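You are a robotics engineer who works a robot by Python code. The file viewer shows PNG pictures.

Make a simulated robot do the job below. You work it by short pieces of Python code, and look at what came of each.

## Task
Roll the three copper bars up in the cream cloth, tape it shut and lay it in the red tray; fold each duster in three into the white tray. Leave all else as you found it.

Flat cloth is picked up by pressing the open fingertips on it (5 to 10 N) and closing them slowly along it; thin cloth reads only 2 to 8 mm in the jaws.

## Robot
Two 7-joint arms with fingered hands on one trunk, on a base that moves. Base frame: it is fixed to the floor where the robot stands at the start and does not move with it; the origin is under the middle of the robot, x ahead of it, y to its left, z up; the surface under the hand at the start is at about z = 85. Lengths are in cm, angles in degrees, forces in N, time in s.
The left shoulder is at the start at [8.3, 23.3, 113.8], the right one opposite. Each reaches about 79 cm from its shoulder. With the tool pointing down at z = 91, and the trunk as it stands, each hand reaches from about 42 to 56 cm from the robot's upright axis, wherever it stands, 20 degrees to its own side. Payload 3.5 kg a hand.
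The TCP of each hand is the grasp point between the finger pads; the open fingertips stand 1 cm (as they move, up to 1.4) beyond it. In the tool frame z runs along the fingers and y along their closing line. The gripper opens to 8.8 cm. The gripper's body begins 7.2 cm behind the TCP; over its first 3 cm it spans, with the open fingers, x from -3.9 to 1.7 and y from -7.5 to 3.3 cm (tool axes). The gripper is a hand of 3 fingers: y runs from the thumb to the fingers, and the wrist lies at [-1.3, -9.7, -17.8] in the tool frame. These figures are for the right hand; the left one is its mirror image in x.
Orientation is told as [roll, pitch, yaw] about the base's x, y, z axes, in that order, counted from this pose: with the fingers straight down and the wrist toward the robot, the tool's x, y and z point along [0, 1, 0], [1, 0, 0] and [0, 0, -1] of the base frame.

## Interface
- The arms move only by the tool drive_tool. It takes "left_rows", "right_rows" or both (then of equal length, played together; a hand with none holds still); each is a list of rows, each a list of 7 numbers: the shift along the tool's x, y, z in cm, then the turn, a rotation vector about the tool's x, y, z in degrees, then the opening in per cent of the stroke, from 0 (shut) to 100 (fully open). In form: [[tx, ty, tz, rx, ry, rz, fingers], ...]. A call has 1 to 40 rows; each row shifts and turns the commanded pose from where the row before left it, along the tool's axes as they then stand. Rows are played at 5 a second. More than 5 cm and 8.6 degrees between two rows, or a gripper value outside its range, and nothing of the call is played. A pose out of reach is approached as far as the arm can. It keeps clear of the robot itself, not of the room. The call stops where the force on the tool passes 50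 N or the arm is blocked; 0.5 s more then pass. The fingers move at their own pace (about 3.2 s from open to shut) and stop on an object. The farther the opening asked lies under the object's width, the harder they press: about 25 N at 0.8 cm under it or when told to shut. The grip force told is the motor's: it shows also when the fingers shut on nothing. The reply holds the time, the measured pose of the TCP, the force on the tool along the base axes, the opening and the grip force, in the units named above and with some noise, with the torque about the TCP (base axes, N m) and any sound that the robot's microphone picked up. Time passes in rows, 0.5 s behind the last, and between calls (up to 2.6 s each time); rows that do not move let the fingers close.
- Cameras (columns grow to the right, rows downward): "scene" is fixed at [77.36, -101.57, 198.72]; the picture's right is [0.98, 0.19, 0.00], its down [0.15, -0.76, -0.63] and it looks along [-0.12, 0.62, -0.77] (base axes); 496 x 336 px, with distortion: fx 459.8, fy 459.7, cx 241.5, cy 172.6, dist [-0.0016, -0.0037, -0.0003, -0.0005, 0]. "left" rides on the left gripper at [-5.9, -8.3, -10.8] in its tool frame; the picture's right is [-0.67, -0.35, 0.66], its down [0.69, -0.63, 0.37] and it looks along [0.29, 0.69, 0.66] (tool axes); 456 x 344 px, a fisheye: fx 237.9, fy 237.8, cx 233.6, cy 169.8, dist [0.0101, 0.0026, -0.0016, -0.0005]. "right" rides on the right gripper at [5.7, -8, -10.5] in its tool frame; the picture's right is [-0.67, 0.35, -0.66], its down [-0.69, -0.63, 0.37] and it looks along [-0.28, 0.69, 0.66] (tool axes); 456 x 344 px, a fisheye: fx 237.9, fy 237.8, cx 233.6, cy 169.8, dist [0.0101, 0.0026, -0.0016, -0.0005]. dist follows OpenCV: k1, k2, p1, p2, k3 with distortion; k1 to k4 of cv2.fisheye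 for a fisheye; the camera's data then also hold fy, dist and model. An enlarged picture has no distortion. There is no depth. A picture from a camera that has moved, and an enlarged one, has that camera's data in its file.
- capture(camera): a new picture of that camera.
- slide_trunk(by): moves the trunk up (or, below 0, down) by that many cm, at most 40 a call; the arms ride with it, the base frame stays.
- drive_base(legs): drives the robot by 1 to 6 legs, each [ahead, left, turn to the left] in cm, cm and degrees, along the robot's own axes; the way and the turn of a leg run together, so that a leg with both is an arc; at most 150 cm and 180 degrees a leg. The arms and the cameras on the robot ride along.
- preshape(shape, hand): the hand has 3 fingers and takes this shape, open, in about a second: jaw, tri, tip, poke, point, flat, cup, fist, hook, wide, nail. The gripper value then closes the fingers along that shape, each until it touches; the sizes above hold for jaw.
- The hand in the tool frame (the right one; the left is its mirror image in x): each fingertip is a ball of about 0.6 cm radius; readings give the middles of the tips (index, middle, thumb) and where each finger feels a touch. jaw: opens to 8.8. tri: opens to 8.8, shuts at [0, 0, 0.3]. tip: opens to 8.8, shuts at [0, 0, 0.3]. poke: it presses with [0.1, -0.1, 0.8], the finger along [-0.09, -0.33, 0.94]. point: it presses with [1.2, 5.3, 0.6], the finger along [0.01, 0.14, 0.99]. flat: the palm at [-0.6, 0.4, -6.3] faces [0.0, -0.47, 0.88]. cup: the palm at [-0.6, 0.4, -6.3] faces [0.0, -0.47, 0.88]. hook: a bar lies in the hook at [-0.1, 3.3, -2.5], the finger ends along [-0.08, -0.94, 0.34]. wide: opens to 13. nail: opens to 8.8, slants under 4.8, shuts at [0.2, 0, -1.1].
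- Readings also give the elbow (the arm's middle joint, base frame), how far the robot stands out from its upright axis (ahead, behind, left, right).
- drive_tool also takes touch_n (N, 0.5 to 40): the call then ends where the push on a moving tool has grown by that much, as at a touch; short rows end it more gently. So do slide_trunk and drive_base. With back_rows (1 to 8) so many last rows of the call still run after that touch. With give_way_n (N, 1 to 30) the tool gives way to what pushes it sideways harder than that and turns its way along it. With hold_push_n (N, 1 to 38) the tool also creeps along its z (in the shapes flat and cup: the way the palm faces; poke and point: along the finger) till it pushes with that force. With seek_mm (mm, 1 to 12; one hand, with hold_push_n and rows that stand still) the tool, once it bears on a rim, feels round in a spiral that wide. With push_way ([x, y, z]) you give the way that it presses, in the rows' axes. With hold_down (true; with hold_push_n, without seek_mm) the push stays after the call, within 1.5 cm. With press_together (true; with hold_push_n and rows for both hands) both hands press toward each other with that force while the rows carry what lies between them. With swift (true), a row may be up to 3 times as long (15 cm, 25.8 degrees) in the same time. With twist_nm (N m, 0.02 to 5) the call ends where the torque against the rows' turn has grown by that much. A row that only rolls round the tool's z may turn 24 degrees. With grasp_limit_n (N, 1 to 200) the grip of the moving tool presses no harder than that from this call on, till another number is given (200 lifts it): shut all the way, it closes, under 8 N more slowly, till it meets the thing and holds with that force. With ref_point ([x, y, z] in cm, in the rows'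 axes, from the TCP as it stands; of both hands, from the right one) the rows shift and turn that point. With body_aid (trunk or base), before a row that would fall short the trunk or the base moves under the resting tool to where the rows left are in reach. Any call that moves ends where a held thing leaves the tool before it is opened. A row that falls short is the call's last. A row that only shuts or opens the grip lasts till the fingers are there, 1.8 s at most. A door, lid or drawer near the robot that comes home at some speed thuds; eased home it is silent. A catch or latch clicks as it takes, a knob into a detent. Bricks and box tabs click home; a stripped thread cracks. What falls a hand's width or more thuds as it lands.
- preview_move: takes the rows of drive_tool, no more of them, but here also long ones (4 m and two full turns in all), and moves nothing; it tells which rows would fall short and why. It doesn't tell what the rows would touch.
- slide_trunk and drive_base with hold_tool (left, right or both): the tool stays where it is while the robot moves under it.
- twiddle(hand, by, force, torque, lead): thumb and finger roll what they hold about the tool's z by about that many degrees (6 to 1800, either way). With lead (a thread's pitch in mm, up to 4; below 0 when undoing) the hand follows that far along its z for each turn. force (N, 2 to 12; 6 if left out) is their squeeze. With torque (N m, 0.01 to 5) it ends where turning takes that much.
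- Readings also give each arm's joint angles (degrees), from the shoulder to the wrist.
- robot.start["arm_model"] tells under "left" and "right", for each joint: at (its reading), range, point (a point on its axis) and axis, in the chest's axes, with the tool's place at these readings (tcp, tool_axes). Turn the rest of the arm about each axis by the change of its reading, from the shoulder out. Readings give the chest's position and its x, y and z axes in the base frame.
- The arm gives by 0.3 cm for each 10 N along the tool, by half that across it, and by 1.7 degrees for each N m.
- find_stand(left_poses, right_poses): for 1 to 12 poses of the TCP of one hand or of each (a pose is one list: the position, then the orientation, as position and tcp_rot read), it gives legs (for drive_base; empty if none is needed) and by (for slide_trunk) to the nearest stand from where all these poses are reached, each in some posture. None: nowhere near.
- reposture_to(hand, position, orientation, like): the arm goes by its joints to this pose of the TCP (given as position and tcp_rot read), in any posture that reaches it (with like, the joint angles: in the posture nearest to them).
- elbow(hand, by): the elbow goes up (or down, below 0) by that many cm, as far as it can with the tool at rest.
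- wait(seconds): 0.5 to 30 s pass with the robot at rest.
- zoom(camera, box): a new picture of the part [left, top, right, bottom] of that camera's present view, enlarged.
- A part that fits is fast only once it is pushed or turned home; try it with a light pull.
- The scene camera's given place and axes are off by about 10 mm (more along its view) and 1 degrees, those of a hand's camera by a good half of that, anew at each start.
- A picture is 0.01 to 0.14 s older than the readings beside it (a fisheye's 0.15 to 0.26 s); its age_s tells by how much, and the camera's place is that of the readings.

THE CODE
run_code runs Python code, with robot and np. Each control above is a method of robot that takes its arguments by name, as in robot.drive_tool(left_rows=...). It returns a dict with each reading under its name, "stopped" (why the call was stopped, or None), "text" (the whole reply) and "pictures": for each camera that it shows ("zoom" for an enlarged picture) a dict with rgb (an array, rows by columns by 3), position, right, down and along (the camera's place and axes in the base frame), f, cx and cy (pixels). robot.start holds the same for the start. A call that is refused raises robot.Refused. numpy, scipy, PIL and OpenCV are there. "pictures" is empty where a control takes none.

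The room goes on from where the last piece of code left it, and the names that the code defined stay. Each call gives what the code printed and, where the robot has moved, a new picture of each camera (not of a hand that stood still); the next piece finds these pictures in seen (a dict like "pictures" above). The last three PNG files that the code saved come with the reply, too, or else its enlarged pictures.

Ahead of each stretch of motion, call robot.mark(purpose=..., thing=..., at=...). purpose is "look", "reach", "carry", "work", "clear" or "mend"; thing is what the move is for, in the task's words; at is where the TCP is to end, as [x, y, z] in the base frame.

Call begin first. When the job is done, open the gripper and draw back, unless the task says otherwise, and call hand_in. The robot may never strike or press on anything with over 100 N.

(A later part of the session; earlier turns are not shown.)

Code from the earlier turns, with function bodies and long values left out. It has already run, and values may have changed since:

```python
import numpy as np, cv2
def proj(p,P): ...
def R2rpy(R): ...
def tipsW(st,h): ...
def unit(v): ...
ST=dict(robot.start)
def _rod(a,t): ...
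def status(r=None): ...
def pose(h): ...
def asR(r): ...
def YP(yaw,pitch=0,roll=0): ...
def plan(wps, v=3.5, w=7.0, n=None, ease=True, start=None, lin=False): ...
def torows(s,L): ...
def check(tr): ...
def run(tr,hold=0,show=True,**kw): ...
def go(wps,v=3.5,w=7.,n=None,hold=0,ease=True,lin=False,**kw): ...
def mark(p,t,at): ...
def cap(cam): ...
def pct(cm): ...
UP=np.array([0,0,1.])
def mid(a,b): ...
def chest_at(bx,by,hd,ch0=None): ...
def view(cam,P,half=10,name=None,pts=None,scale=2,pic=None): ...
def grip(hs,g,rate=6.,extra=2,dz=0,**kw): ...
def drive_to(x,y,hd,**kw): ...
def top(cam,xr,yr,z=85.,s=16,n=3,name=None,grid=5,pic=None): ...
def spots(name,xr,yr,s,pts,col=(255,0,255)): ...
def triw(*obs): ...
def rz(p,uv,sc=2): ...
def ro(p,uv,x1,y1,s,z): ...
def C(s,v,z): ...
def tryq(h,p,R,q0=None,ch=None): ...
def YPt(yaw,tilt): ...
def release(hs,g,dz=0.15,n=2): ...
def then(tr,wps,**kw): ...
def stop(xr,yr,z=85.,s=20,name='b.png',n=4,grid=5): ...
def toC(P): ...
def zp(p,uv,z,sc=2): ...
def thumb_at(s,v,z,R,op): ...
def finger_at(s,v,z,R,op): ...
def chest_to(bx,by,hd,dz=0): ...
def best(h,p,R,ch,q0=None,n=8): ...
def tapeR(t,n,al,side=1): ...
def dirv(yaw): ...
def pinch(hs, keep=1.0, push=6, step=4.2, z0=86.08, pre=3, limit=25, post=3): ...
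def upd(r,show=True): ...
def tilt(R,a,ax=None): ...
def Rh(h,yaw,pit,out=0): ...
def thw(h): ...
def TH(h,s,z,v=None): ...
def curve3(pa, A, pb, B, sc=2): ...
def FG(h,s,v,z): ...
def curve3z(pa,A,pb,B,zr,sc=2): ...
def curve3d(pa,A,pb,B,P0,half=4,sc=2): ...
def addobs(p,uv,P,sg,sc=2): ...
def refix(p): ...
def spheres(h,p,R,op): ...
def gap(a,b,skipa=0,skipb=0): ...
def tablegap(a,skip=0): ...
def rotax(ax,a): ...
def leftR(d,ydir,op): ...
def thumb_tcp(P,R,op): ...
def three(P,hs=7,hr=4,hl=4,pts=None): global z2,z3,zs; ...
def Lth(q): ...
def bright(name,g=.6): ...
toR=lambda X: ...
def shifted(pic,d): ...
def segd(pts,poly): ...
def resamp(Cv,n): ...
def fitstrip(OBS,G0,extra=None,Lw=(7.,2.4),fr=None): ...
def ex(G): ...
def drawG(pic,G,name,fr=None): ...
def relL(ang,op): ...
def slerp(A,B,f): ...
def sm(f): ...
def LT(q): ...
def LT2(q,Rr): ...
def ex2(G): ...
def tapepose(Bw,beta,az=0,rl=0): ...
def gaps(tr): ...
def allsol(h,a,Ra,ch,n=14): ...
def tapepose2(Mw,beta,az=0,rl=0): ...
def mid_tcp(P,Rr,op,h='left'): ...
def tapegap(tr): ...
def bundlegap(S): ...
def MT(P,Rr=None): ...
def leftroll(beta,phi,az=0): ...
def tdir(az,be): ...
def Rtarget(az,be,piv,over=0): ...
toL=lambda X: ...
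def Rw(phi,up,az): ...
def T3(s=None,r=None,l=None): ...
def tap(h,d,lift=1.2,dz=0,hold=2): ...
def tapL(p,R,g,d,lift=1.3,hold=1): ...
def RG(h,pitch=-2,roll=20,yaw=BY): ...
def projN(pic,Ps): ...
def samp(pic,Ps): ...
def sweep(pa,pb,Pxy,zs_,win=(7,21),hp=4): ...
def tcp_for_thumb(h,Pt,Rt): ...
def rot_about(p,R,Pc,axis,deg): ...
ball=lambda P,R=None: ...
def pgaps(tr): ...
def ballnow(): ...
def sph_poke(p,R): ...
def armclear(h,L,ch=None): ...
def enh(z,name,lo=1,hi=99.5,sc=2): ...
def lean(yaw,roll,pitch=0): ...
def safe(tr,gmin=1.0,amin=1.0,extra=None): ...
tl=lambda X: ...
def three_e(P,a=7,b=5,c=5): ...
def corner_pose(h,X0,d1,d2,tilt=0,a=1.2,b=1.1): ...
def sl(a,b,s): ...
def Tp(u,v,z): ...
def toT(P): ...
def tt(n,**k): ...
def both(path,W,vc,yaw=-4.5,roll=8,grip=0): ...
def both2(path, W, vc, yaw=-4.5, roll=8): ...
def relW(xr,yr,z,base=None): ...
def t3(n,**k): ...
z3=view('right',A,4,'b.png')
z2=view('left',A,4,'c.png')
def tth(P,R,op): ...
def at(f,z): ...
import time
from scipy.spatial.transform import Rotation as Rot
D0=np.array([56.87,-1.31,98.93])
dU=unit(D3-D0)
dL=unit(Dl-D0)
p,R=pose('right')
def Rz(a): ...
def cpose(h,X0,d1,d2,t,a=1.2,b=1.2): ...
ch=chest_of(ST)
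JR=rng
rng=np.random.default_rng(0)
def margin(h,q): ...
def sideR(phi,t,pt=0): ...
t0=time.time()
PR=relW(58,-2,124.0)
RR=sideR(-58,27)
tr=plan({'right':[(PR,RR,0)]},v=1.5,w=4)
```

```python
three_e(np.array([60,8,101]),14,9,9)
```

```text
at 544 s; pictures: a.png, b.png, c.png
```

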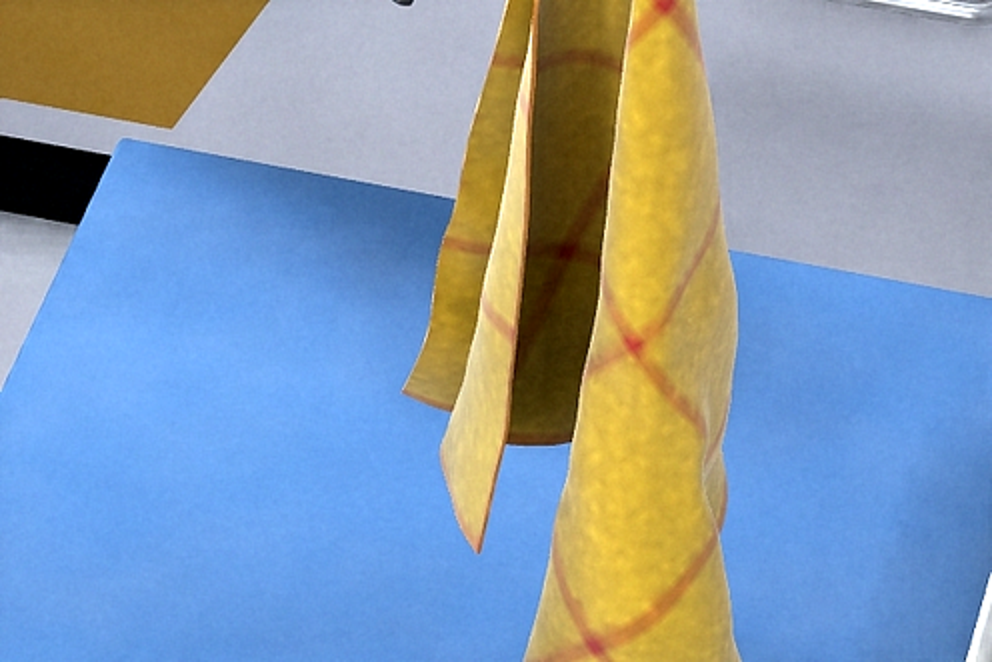

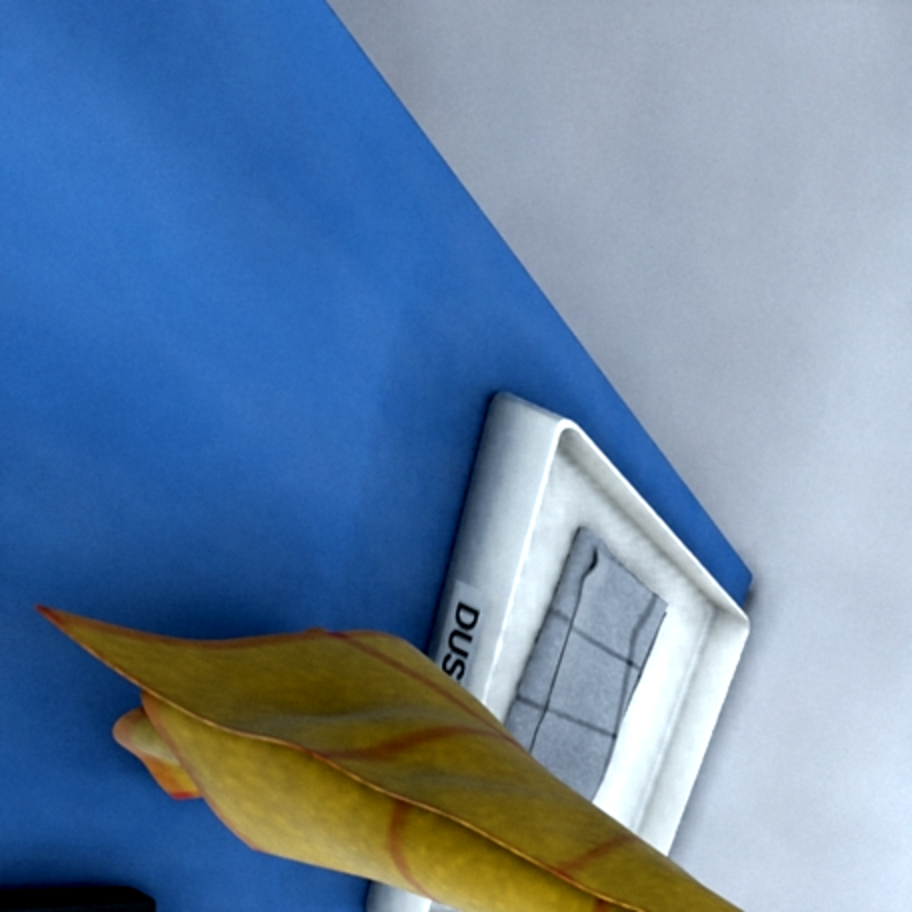

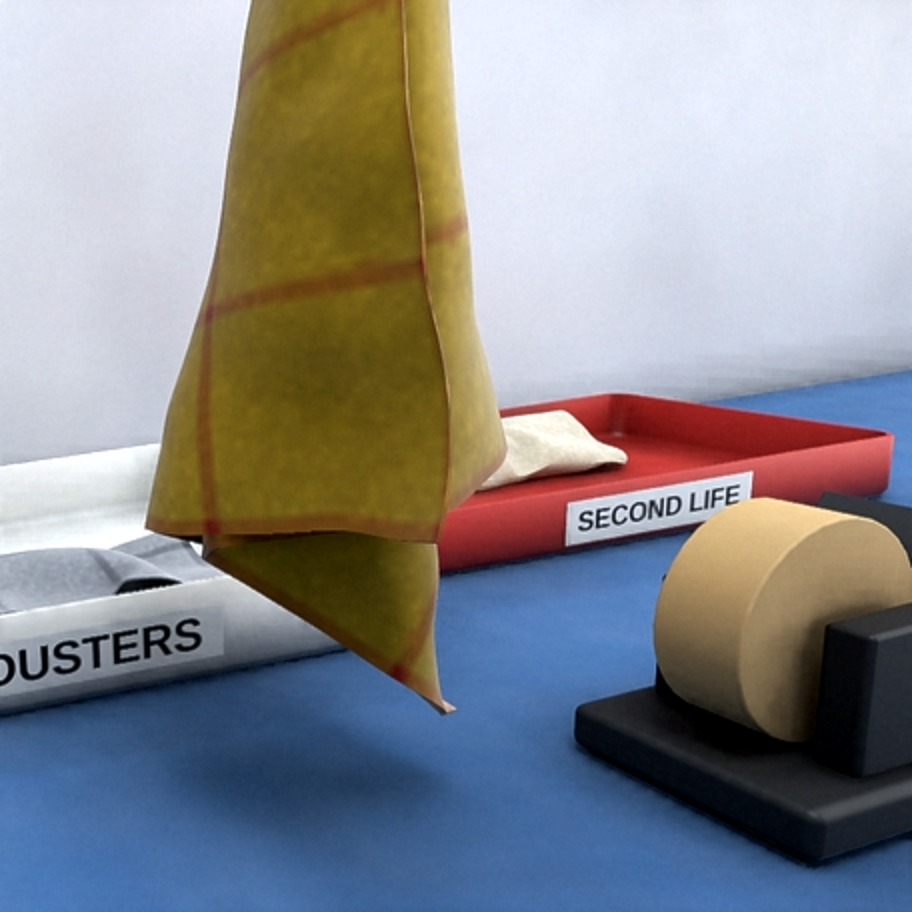

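```python
D0=t3('D',s=(403,392),r=(36,606),l=(438,541))
t3('D rl',r=(36,606),l=(438,541)); t3('D sl',s=(403,392),l=(438,541))
D3=t3('hem3',s=(442,243),r=(320,754),l=(424,264))
t3('hem3 rl',r=(320,754),l=(424,264))
Dl=t3('low1',r=(312,631),l=(212,535))
Dg=t3('g',s=(566,251),l=(208,314))
B0=t3('B',s=(479,552),r=(253,848))
t3('Bfold',s=(441,455),l=(505,455))
print(np.linalg.norm(D0-D3),np.linalg.norm(D0-Dl))
```

```text
D [57.29  7.61 98.83] [0.04 0.07 0.05]
D rl [57.35  7.56 98.76] [0.04 0.04]
D sl [57.24  7.65 98.81] [0.01 0.01]
hem3 [ 58.55   6.7  105.5 ] [0.13 0.13 0.01]
hem3 rl [ 58.61   6.73 105.53] [0.06 0.06]
low1 [63.19  8.97 97.13] [0.22 0.22]
g [ 61.97   9.5  103.99] [0.69 0.69]
B [60.66  0.91 99.5 ] [0. 0.]
Bfold [ 58.86   3.75 100.09] [0.22 0.22]
6.849659022088278 6.288504040277799
at 544 s; pictures: none, as the robot has not moved
```

```python
t0=time.time()
qr=np.array(ST['right_joint angles']); ql=np.array(ST['left_joint angles'])
for (xr,yr) in [(60,-2),(65,2),(65,8)]:
  P=relW(xr,yr,124)
  for t in (-5,12):
    s=f"{xr},{yr} t{t}:"
    for phi in (-90,-78,-65):
        b=best('right',P,sideR(phi,t),ch,q0=qr,n=1)
        s+=f" phi{phi} e{b[1]:.1f} m{margin('right',b[0]):.0f} {b[0].astype(int)}"
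    print(s)
  for t in (15,35):
    s=f'   left t{t}:'
    for phi in (-35,-15,5):
        b=best('left',P+[-3,3,-25],sideR(phi,t),ch,q0=ql,n=1)
        s+=f" phi{phi} e{b[1]:.1f} m{margin('left',b[0]):.0f} {b[0].astype(int)} el{b[2].astype(int)}"
    print(s)
  if time.time()-t0>40: break
```

```text
60,-2 t-5: phi-90 e0.0 m16 [ 103   -7  -74   28   47 -131   45] phi-78 e0.0 m26 [  97    6  -71   58   46 -138   47] phi-65 e0.0 m34 [  94   15  -71   77   41 -130   41]
60,-2 t12: phi-90 e0.0 m18 [ 105   -5  -62   31   52 -133   52] phi-78 e0.0 m26 [  97    6  -59   58   52 -138   51] phi-65 e0.0 m34 [  93   15  -60   76   49 -130   44]
   left t15: phi-35 e0.0 m3 [ 18 -20 -18  93 -45 -51 135] el[17 24 95] phi-15 e0.2 m3 [ 27 -20 -24  80 -53 -81 169] el[21 23 97] phi5 e5.6 m3 [ 32 -20 -23  80 -46 -95 169] el[23 23 97]
   left t35: phi-35 e0.0 m3 [ 27 -20 -17  94 -25 -79 124] el[21 23 96] phi-15 e0.0 m3 [  37  -20  -22   80  -28 -103  158] el[25 22 99] phi5 e4.1 m3 [  42  -20  -20   75  -24 -115  169] el[ 26  22 100]
65,2 t-5: phi-90 e5.0 m13 [ 110  -10  -90   21   55 -114   39] phi-78 e1.4 m3 [109 -18 -95   5  51 -94  27] phi-65 e0.0 m26 [ 101    3  -77   48   35 -107   34]
65,2 t12: phi-90 e4.7 m5 [ 114  -14  -83    7   58 -104   38] phi-78 e1.3 m15 [ 111   -8  -76   20   51 -103   36] phi-65 e0.0 m27 [ 102    4  -66   47   43 -107   35]
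   left t15: phi-35 e0.0 m3 [ 25 -20  -4  87 -41 -42 125] el[21 24 96] phi-15 e0.0 m3 [ 33 -20 -11  74 -57 -70 164] el[24 23 98] phi5 e4.5 m3 [ 39 -20 -11  71 -50 -88 169] el[26 22 99]
   left t35: phi-35 e0.0 m3 [ 34 -20  -3  88 -24 -70 114] el[24 23 98] phi-15 e0.0 m3 [ 41 -20  -9  75 -34 -90 148] el[ 27  22 100] phi5 e2.3 m3 [  51  -20   -7   62  -30 -107  169] el[ 29  21 103]
65,8 t-5: phi-90 e7.8 m3 [ 113  -20  -98    9   59 -104   33] phi-78 e4.0 m11 [ 114  -12 -104   25   66 -102   37] phi-65 e1.0 m3 [110 -20 -88   5  39 -83  24]
65,8 t12: phi-90 e7.9 m12 [ 114  -11  -79   22   57 -114   46] phi-78 e4.3 m6 [114 -17 -79   9  52 -95  33] phi-65 e0.9 m12 [113 -11 -80  21  52 -92  31]
   left t15: phi-35 e0.0 m3 [ 23 -20   5  93 -26 -38 105] el[20 25 95] phi-15 e0.0 m3 [ 28 -20  -4  84 -58 -59 152] el[22 24 96] phi5 e2.3 m3 [ 36 -20  -5  74 -57 -84 169] el[25 23 99]
   left t35: phi-35 e0.0 m3 [ 31 -20   5  94 -18 -67 100] el[23 24 97] phi-15 e0.0 m3 [ 36 -20  -1  84 -36 -82 135] el[25 23 98] phi5 e0.0 m3 [  48  -20   -1   66  -37 -105  167] el[ 29  22 102]
at 544 s; pictures: none, as the robot has not moved
```

```python
PR=relW(58.5,-2.5,124.5); RR=sideR(-82,3)
tr=plan({'right':[(PR,RR,0)]},v=1.5,w=3.5)
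mark('work','yellow duster: present its next corner',PR)
if safe(tr):
    r=run(tr,hold=6)
    three_e(np.array([60,8,101]),14,11,9)
```

```text
preview(12 rows): every row is in reach
right fingertips at the last pose, as now bent (base frame): [[63.6, 5.5, 123.9], [63.3, 5.5, 125.6], [63.1, 5.4, 124.5]]
gaps [14.2 15.2 32. ] arm {'right': (array([31.7, 28.6]), np.float64(0.01))} OK
t 547.4 stopped: None | base [5.17, 12.57, -4.1]
  l [56.0, 24.05, 102.0] [-50.1, -32.1, 5.9] F [-0.1, 0.6, -1.5] open 2.86 grip 0.0 q [9, 26, -8, 120, 46, -40, 46]
  r [63.33, 5.88, 124.52] [-87.2, 0.1, 8.0] F [0.9, -0.2, -0.7] open 0.0 grip 12.5 q [95, 4, -59, 59, 49, -149, 52]
  > right joints allow a turn about the tool's z of: [60.0, -40.0]
  > stops so far: 1
at 548 s; pictures: scene, right, a.png, b.png, c.png
```

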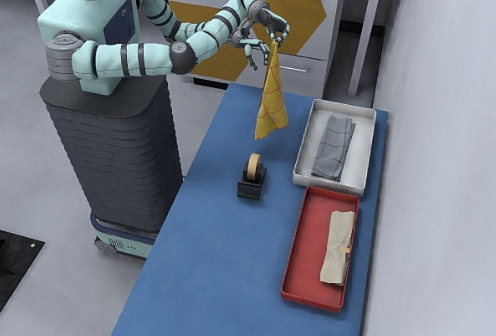

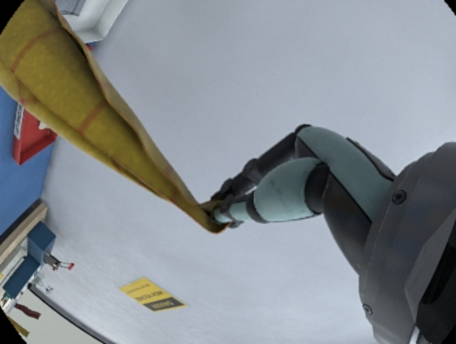

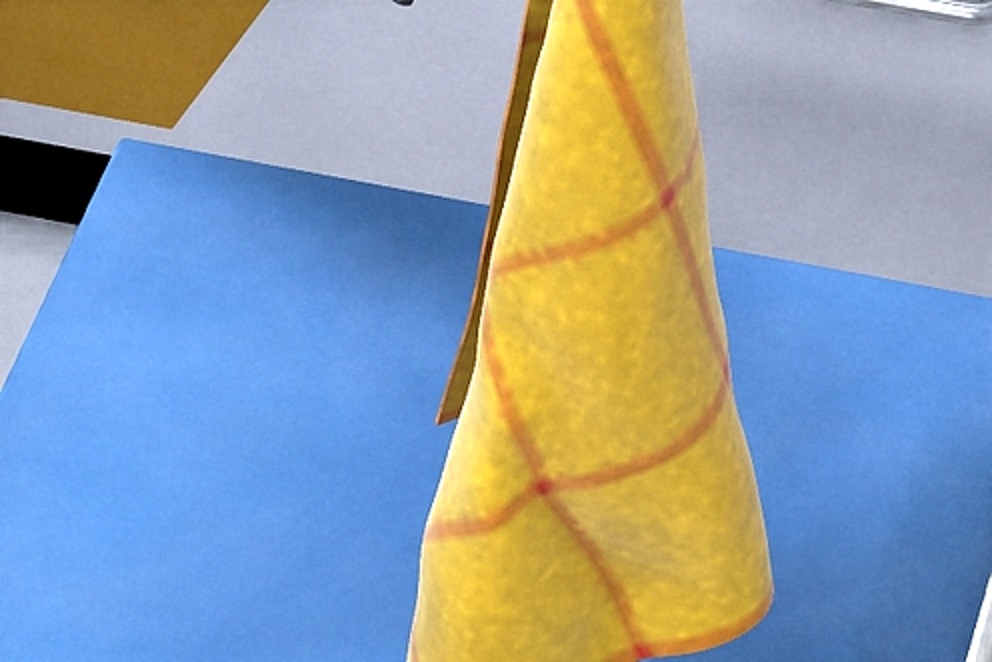

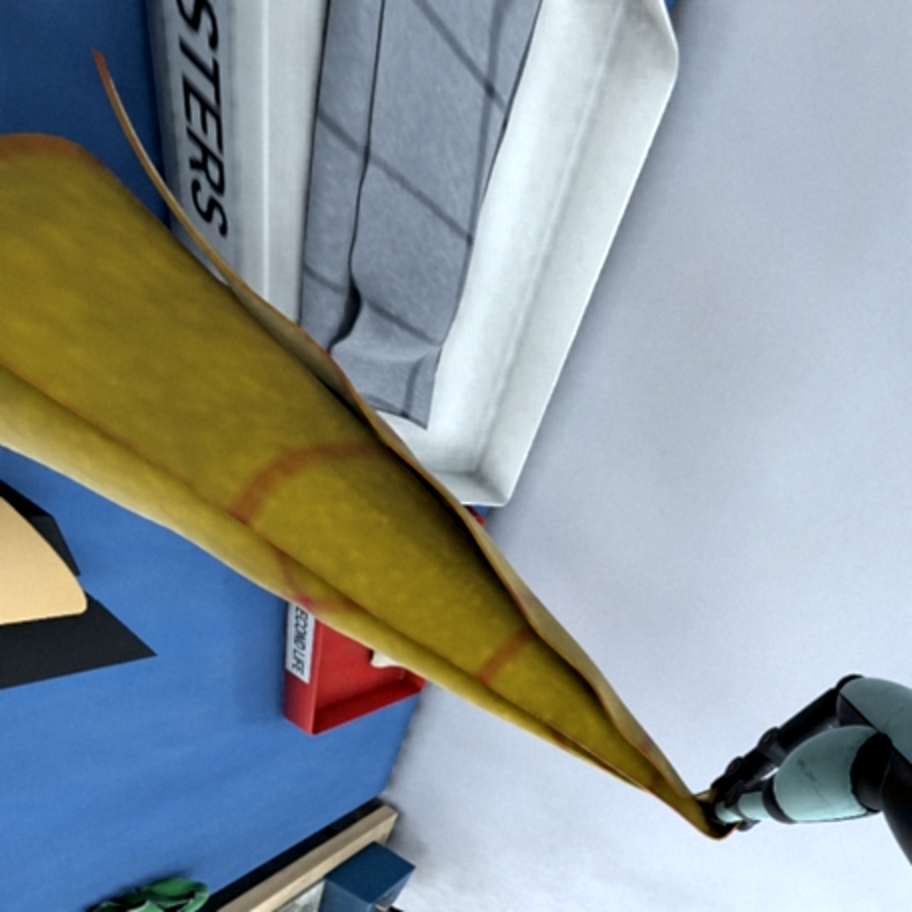

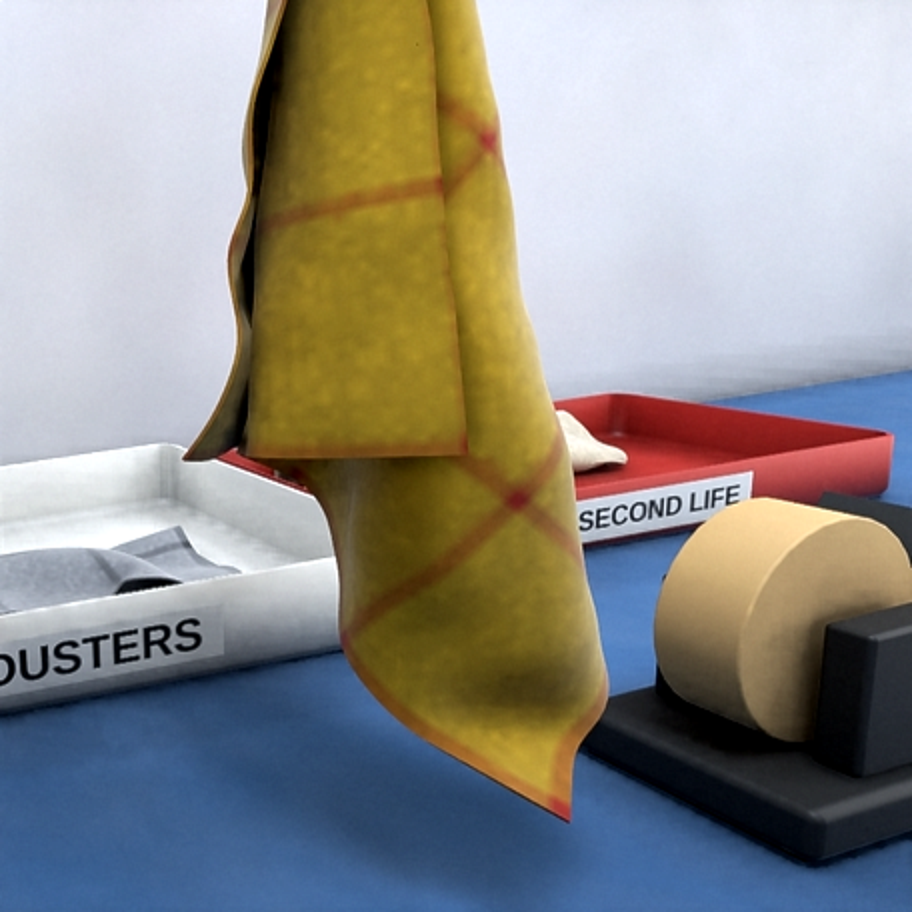

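```python
three_e(np.array([61,9,101.5]),12,6,6)
```

```text
at 548 s; pictures: a.png, b.png, c.png
```

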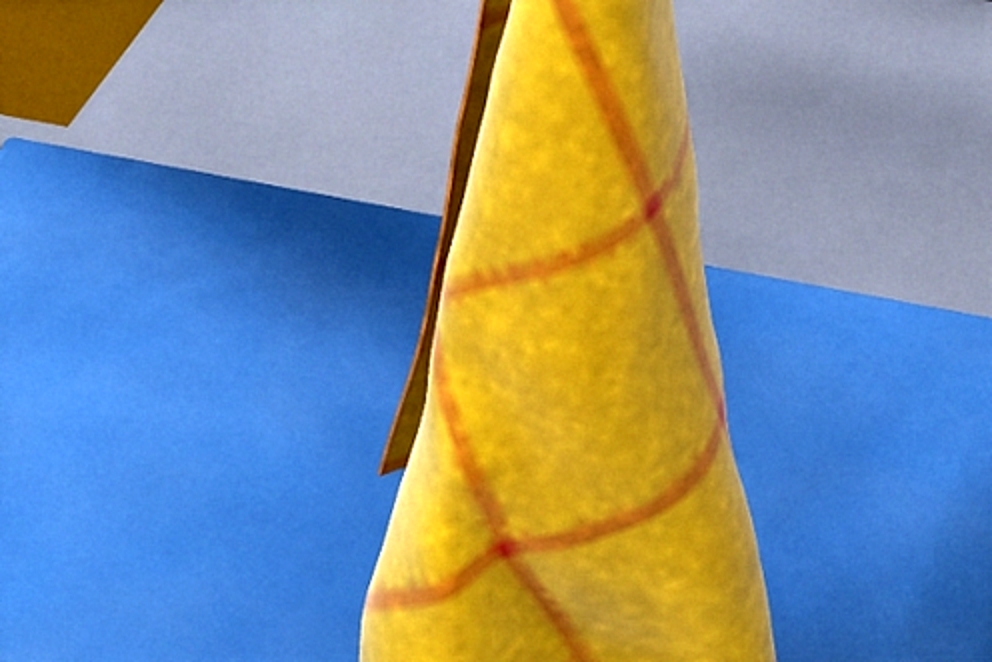

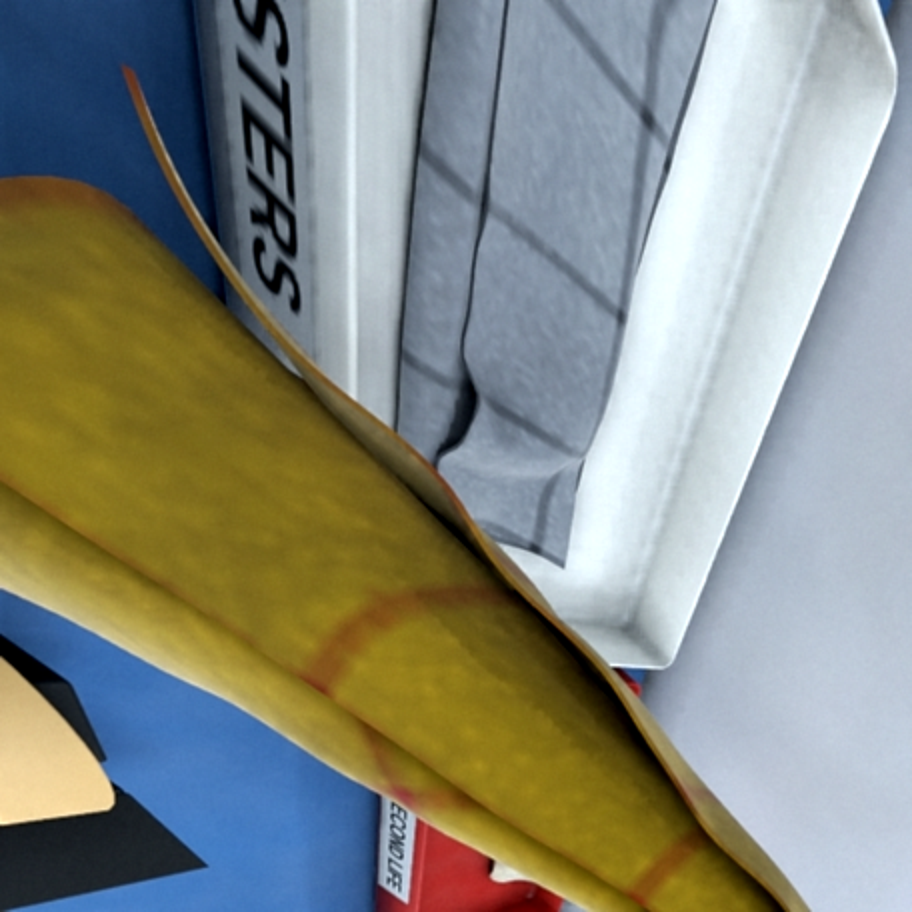

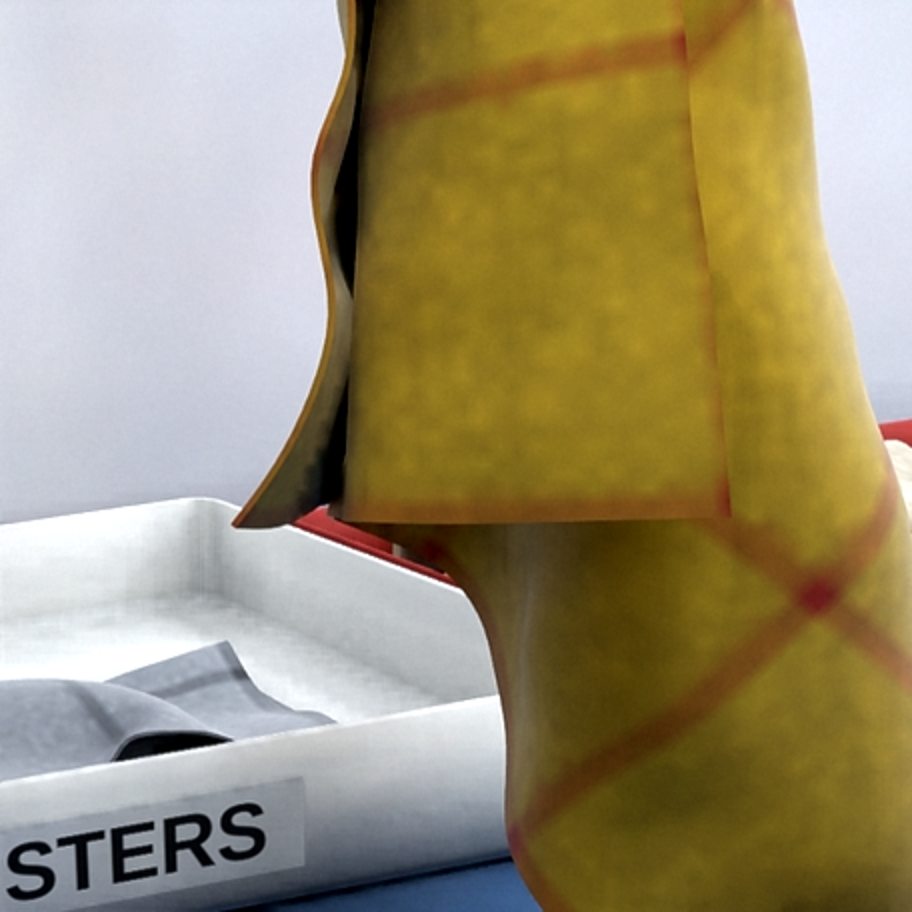

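```python
D0=t3('D',s=(380,474),r=(126,66),l=(234,526))
t3('D rl',r=(126,66),l=(234,526))
D3=t3('hem3',r=(447,490),l=(318,160))
t3('hem3 s',s=(460,130),l=(318,160))
Bt=t3('Bhem3',r=(326,690),l=(686,45))
Bf=t3('Bfold bottom',r=(40,178),l=(345,520))
Bf=t3('Bfold bottom',r=(90,182),l=(330,515))
# hem curve by epipolar matching
def rayof(pic,uv):
    u,v=uv[0]/2,uv[1]/2
    d=np.array(pic['along'])+(u-pic['cx'])/pic['f']*np.array(pic['right'])+(v-pic['cy'])/pic['f']*np.array(pic['down'])
    return np.array(pic['position']),unit(d)
hr=np.array([(126,66),(150,130),(180,195),(220,260),(270,325),(320,378),(390,430),(447,490)],float)
hrd=np.array([np.interp(np.linspace(0,7,141),range(8),hr[:,k]) for k in (0,1)]).T
for uv in [(234,526),(262,482),(295,428),(322,365),(330,300),(322,230),(318,160)]:
    res=[T3(r=tuple(q),l=uv) for q in hrd]; k=np.argmin([e[1].sum() for e in res]); print(uv,np.round(res[k][0],2),np.round(res[k][1],2))
print(rayof(z2,(300,515)),rayof(z3,(220,260)))
```

```text
D [61.57  9.25 99.55] [4.05 2.38 1.82]
D rl [64.24  9.44 99.49] [0.04 0.04]
hem3 [ 63.64   7.99 106.01] [0.01 0.01]
hem3 s [ 59.59  11.15 106.16] [0.3 0.3]
Bhem3 [ 60.19   4.26 107.37] [0.06 0.06]
Bfold bottom [63.03  7.64 99.58] [0.31 0.31]
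Bfold bottom [63.49  7.77 99.58] [0.15 0.15]
(234, 526) [64.32  9.33 99.44] [0. 0.]
(262, 482) [ 63.89   9.06 100.33] [0. 0.]
(295, 428) [ 63.56   8.61 101.32] [0. 0.]
(322, 365) [ 64.67   7.07 102.11] [0. 0.]
(330, 300) [ 63.47   7.94 103.55] [0.02 0.02]
(322, 230) [ 61.62   9.67 105.06] [0. 0.]
(318, 160) [ 60.63  10.57 106.27] [0. 0.]
(array([ 41.54,  27.03, 107.87]), array([ 0.74, -0.62, -0.27])) (array([ 52.51,  16.61, 119.17]), array([ 0.5 , -0.37, -0.78]))
at 548 s; pictures: none, as the robot has not moved
```

```python
D0=np.array([64.25,9.42,99.5]); phi=-50
e=np.array([np.cos(np.radians(phi)),np.sin(np.radians(phi)),0]); nn=np.array([-e[1],e[0],0])
RLg=sideR(phi,18)
def dp(dep,lat,up): return D0+dep*e+lat*nn+up*UP
pre=tth(dp(-2.0,-1.4,1.6),RLg,2.6)
far=tth(dp(-6,-1.4,2.6),RLg,2.6)
tr=plan({'left':[(far,RLg,pct(2.6)),(pre,RLg,pct(2.6))]},v=1.6,w=4)
mark('reach','yellow duster second corner',pre)
print(pre,R2rpy(RLg))
if safe(tr):
    r=run(tr,hold=1)
    print(np.round(tipsW(ST,'left'),2))
    three_e(D0+[-0.5,0,1],12,5,5)
```

```text
[ 63.25  11.49 101.17] [-72.   0.  40.]
preview(16 rows): every row is in reach
left fingertips at the last pose, as now bent (base frame): [[65.1, 12.4, 101.5], [64.9, 12.8, 100.2], [61.8, 10.0, 101.1]]
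gaps [ 4.8 14.6 32. ] arm {'left': (array([12.2, 25.1]), np.float64(0.01))} OK
t 551.6 stopped: None | base [5.17, 12.57, -4.1]
  l [63.3, 11.49, 101.15] [-72.0, 0.0, 40.2] F [-3.9, 0.6, -2.5] open 2.72 grip 0.0 q [29, 11, -30, 103, -5, -64, 139]
  r [63.32, 5.84, 124.5] [-87.2, 0.1, 8.0] F [0.4, -0.9, -0.7] open 0.0 grip 12.6 q [95, 4, -59, 60, 49, -149, 52]
  > left joints allow a turn about the tool's z of: [70.0, -40.0]
  > stops so far: 1
[[ 64.95  12.31 101.53]
 [ 64.71  12.8  100.19]
 [ 61.89   9.98 101.1 ]]
at 552 s; pictures: scene, left, a.png, b.png, c.png
```

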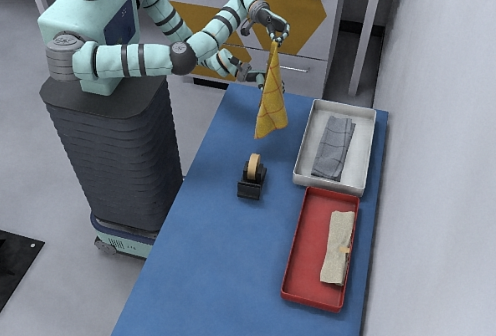

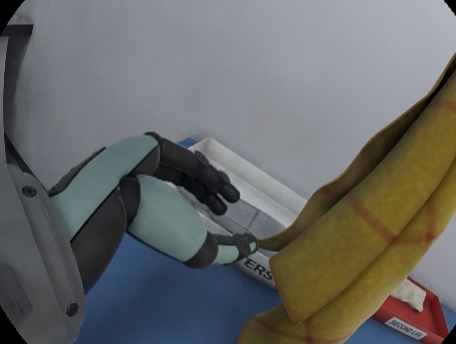

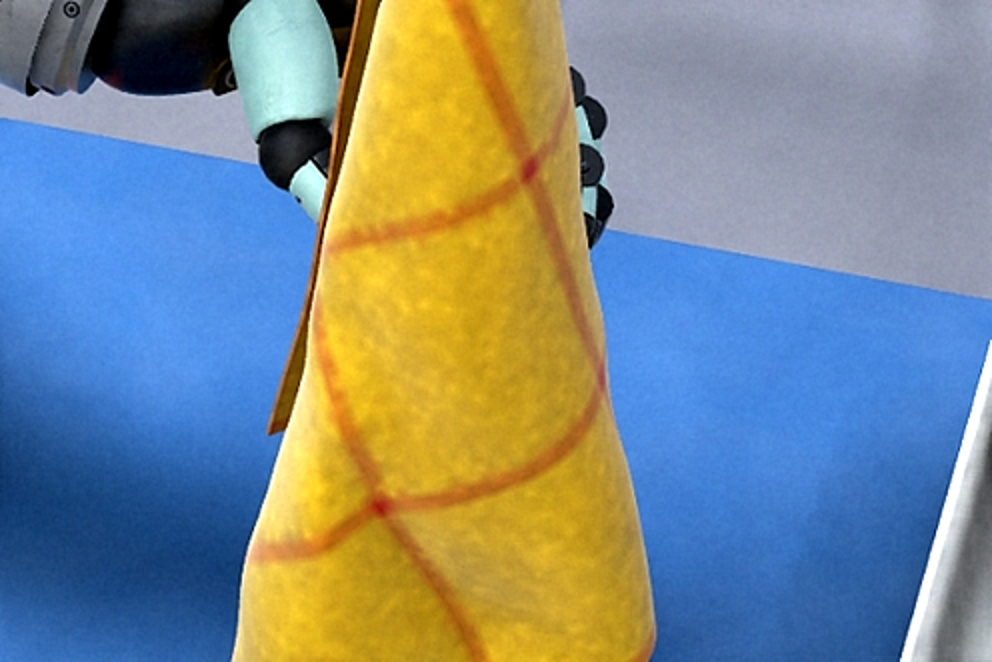

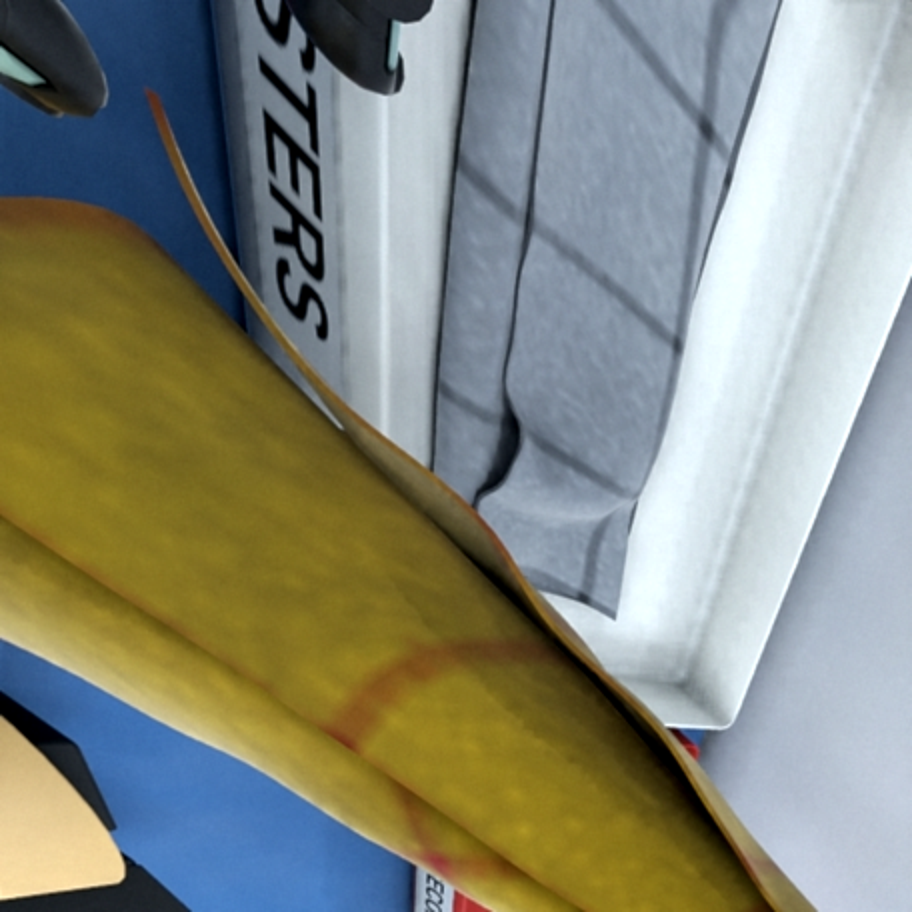

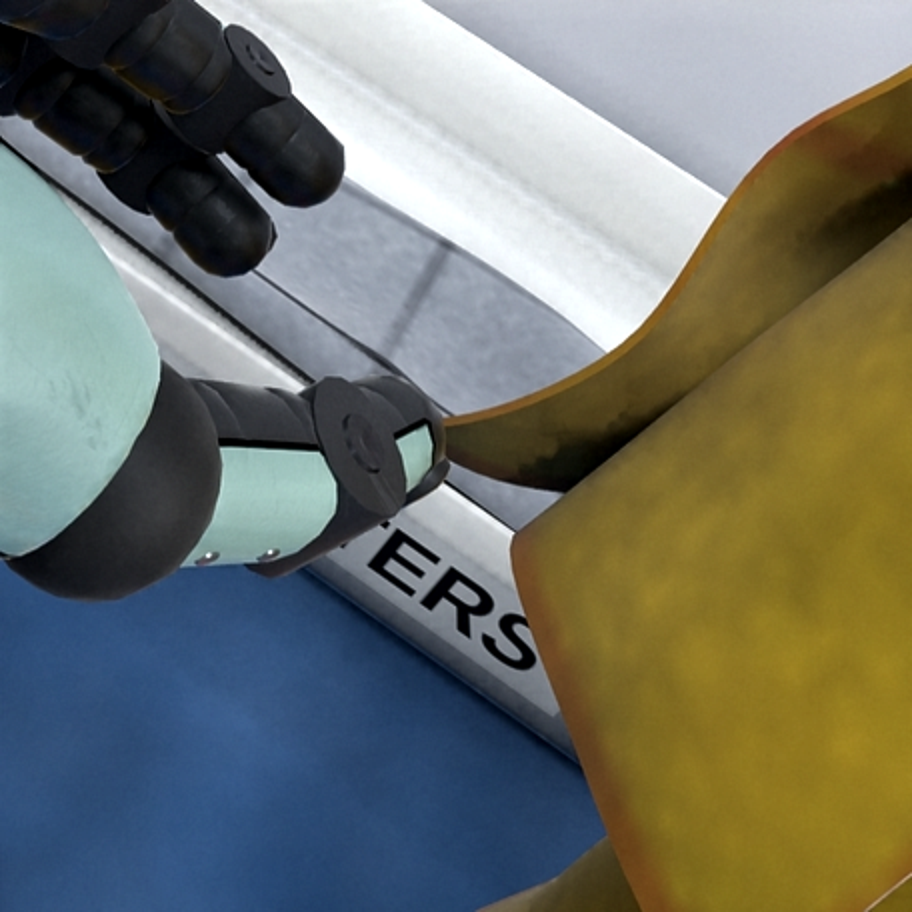

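```python
def loc(X): d=X-D0; return np.round([d@e,d@nn,d[2]],2)
def match(hr,pts,cam='l'):
    hr=np.array(hr,float); n=len(hr)-1
    hrd=np.array([np.interp(np.linspace(0,n,20*n+1),range(n+1),hr[:,k]) for k in (0,1)]).T
    out=[]
    for uv in pts:
        res=[T3(r=tuple(q),l=uv) for q in hrd]; k=np.argmin([x[1].sum() for x in res]); out.append(res[k][0]); print(uv,np.round(hrd[k]),loc(res[k][0]),np.round(res[k][1],2))
    return out
hr=[(149,90),(175,155),(205,220),(245,285),(295,355),(345,410),(410,465),(485,525)]
match(hr,[(445,421),(500,410),(560,385),(630,342),(690,265),(785,140)])
print('fold'); match([(0,200),(60,200),(120,215)],[(513,540),(525,600)])
th=tipsW(ST,'left')
print([2*np.array(proj(z3,q)) for q in th],[2*np.array(proj(z2,q)) for q in th],2*np.array(proj(z2,D0)),2*np.array(proj(z3,D0)))
```

```text
(445, 421) [168. 139.] [ 0.22 -0.32  0.48] [0. 0.]
(500, 410) [200. 210.] [ 0.25 -0.83  1.39] [0.01 0.01]
(560, 385) [245. 285.] [ 0.28 -1.23  2.39] [0. 0.]
(630, 342) [302. 363.] [ 0.33 -1.53  3.54] [0. 0.]
(690, 265) [361. 424.] [ 0.04 -1.66  4.94] [0. 0.]
(785, 140) [474. 516.] [ 0.32 -1.39  6.54] [0. 0.]
fold
(513, 540) [120. 215.] [ 1.18 -1.64 -0.25] [0.06 0.06]
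(525, 600) [ 57. 200.] [ 1.2  -2.24 -0.62] [0. 0.]
[array([295.27, -28.49]), array([ 154.08, -231.55]), array([-48.1 , -27.89])] [array([297.8 , 173.51]), array([217.97, 234.67]), array([383.31, 446.73])] [403.63 422.63] [136.57  75.13]
at 552 s; pictures: none, as the robot has not moved
```

```python
for off in [(50,58),(90,80)]:
    print('off',off)
    match([(a_-off[0],b_-off[1]) for a_,b_ in hr],[(445,421),(500,410),(560,385),(630,342)])
z3b=view('right',(th[0]+th[2])/2,5,'b.png',pts=[th[0],th[1],th[2],D0])
```

```text
off (50, 58)
(445, 421) [138. 126.] [-0.29 -0.69  0.99] [0. 0.]
(500, 410) [181. 204.] [-0.11 -1.08  1.73] [0. 0.]
(560, 385) [232. 280.] [ 0.05 -1.37  2.58] [0.01 0.01]
(630, 342) [315. 369.] [ 0.58 -1.39  3.37] [0.01 0.01]
off (90, 80)
(445, 421) [102. 111.] [-0.85 -1.08  1.54] [0. 0.]
(500, 410) [145. 189.] [-0.68 -1.45  2.24] [0. 0.]
(560, 385) [200. 268.] [-0.51 -1.73  3.05] [0. 0.]
(630, 342) [288. 358.] [ 0.04 -1.7   3.75] [0. 0.]
at 552 s; pictures: b.png
```

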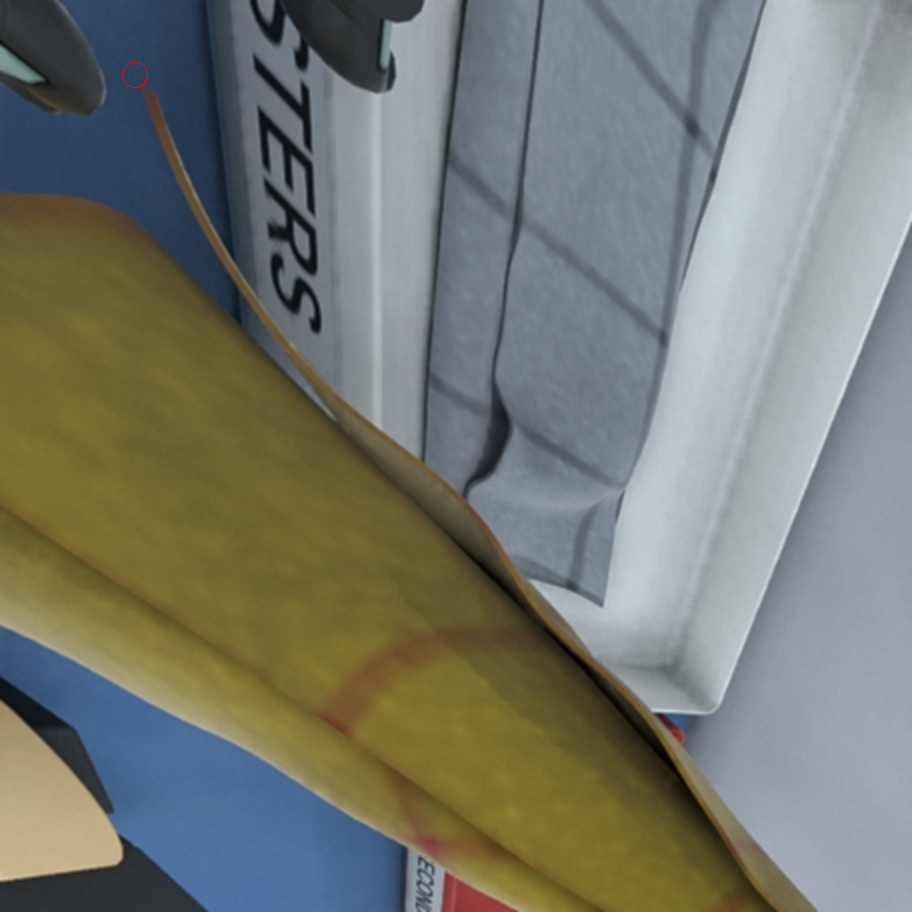

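```python
pts=[(-1.5,-1.55,1.45),(-.9,-1.65,1.3),(-.3,-1.65,1.2),(0.25,-1.6,1.2),(0.7,-1.3,1.2),(1.05,-0.9,1.25),(1.3,-0.6,1.3)]
L=[(tth(dp(*q),RLg,2.7),RLg,pct(2.6)) for q in pts]
mark('reach','yellow duster second corner',L[-1][0])
if safe({'left':L}):
    r=run({'left':L},hold=1)
    print([loc(q) for q in tipsW(ST,'left')])
    three_e(D0+[0.5,-0.5,1],12,6,5)
```

```text
preview(7 rows): every row is in reach
left fingertips at the last pose, as now bent (base frame): [[67.8, 10.4, 101.2], [67.5, 10.7, 99.9], [64.6, 8.1, 100.8]]
gaps [ 5.6 14.2 32. ] arm {'left': (array([10.8, 22.3]), np.float64(0.01))} OK
t 553.8 stopped: None | base [5.17, 12.57, -4.1]
  l [66.06, 9.51, 100.84] [-71.9, 0.0, 40.1] F [-3.3, -1.0, -1.4] open 2.72 grip 0.1 q [34, 8, -30, 94, -7, -60, 140]
  r [63.34, 5.83, 124.52] [-87.2, 0.1, 8.0] F [0.2, -0.6, -0.2] open 0.0 grip 11.7 q [95, 4, -59, 60, 49, -149, 52]
  > left joints allow a turn about the tool's z of: [60.0, -50.0]
  > stops so far: 1
[array([1.53, 3.24, 1.72]), array([1.  , 3.36, 0.38]), array([ 1.35, -0.61,  1.29])]
at 554 s; pictures: scene, left, a.png, b.png, c.png
```

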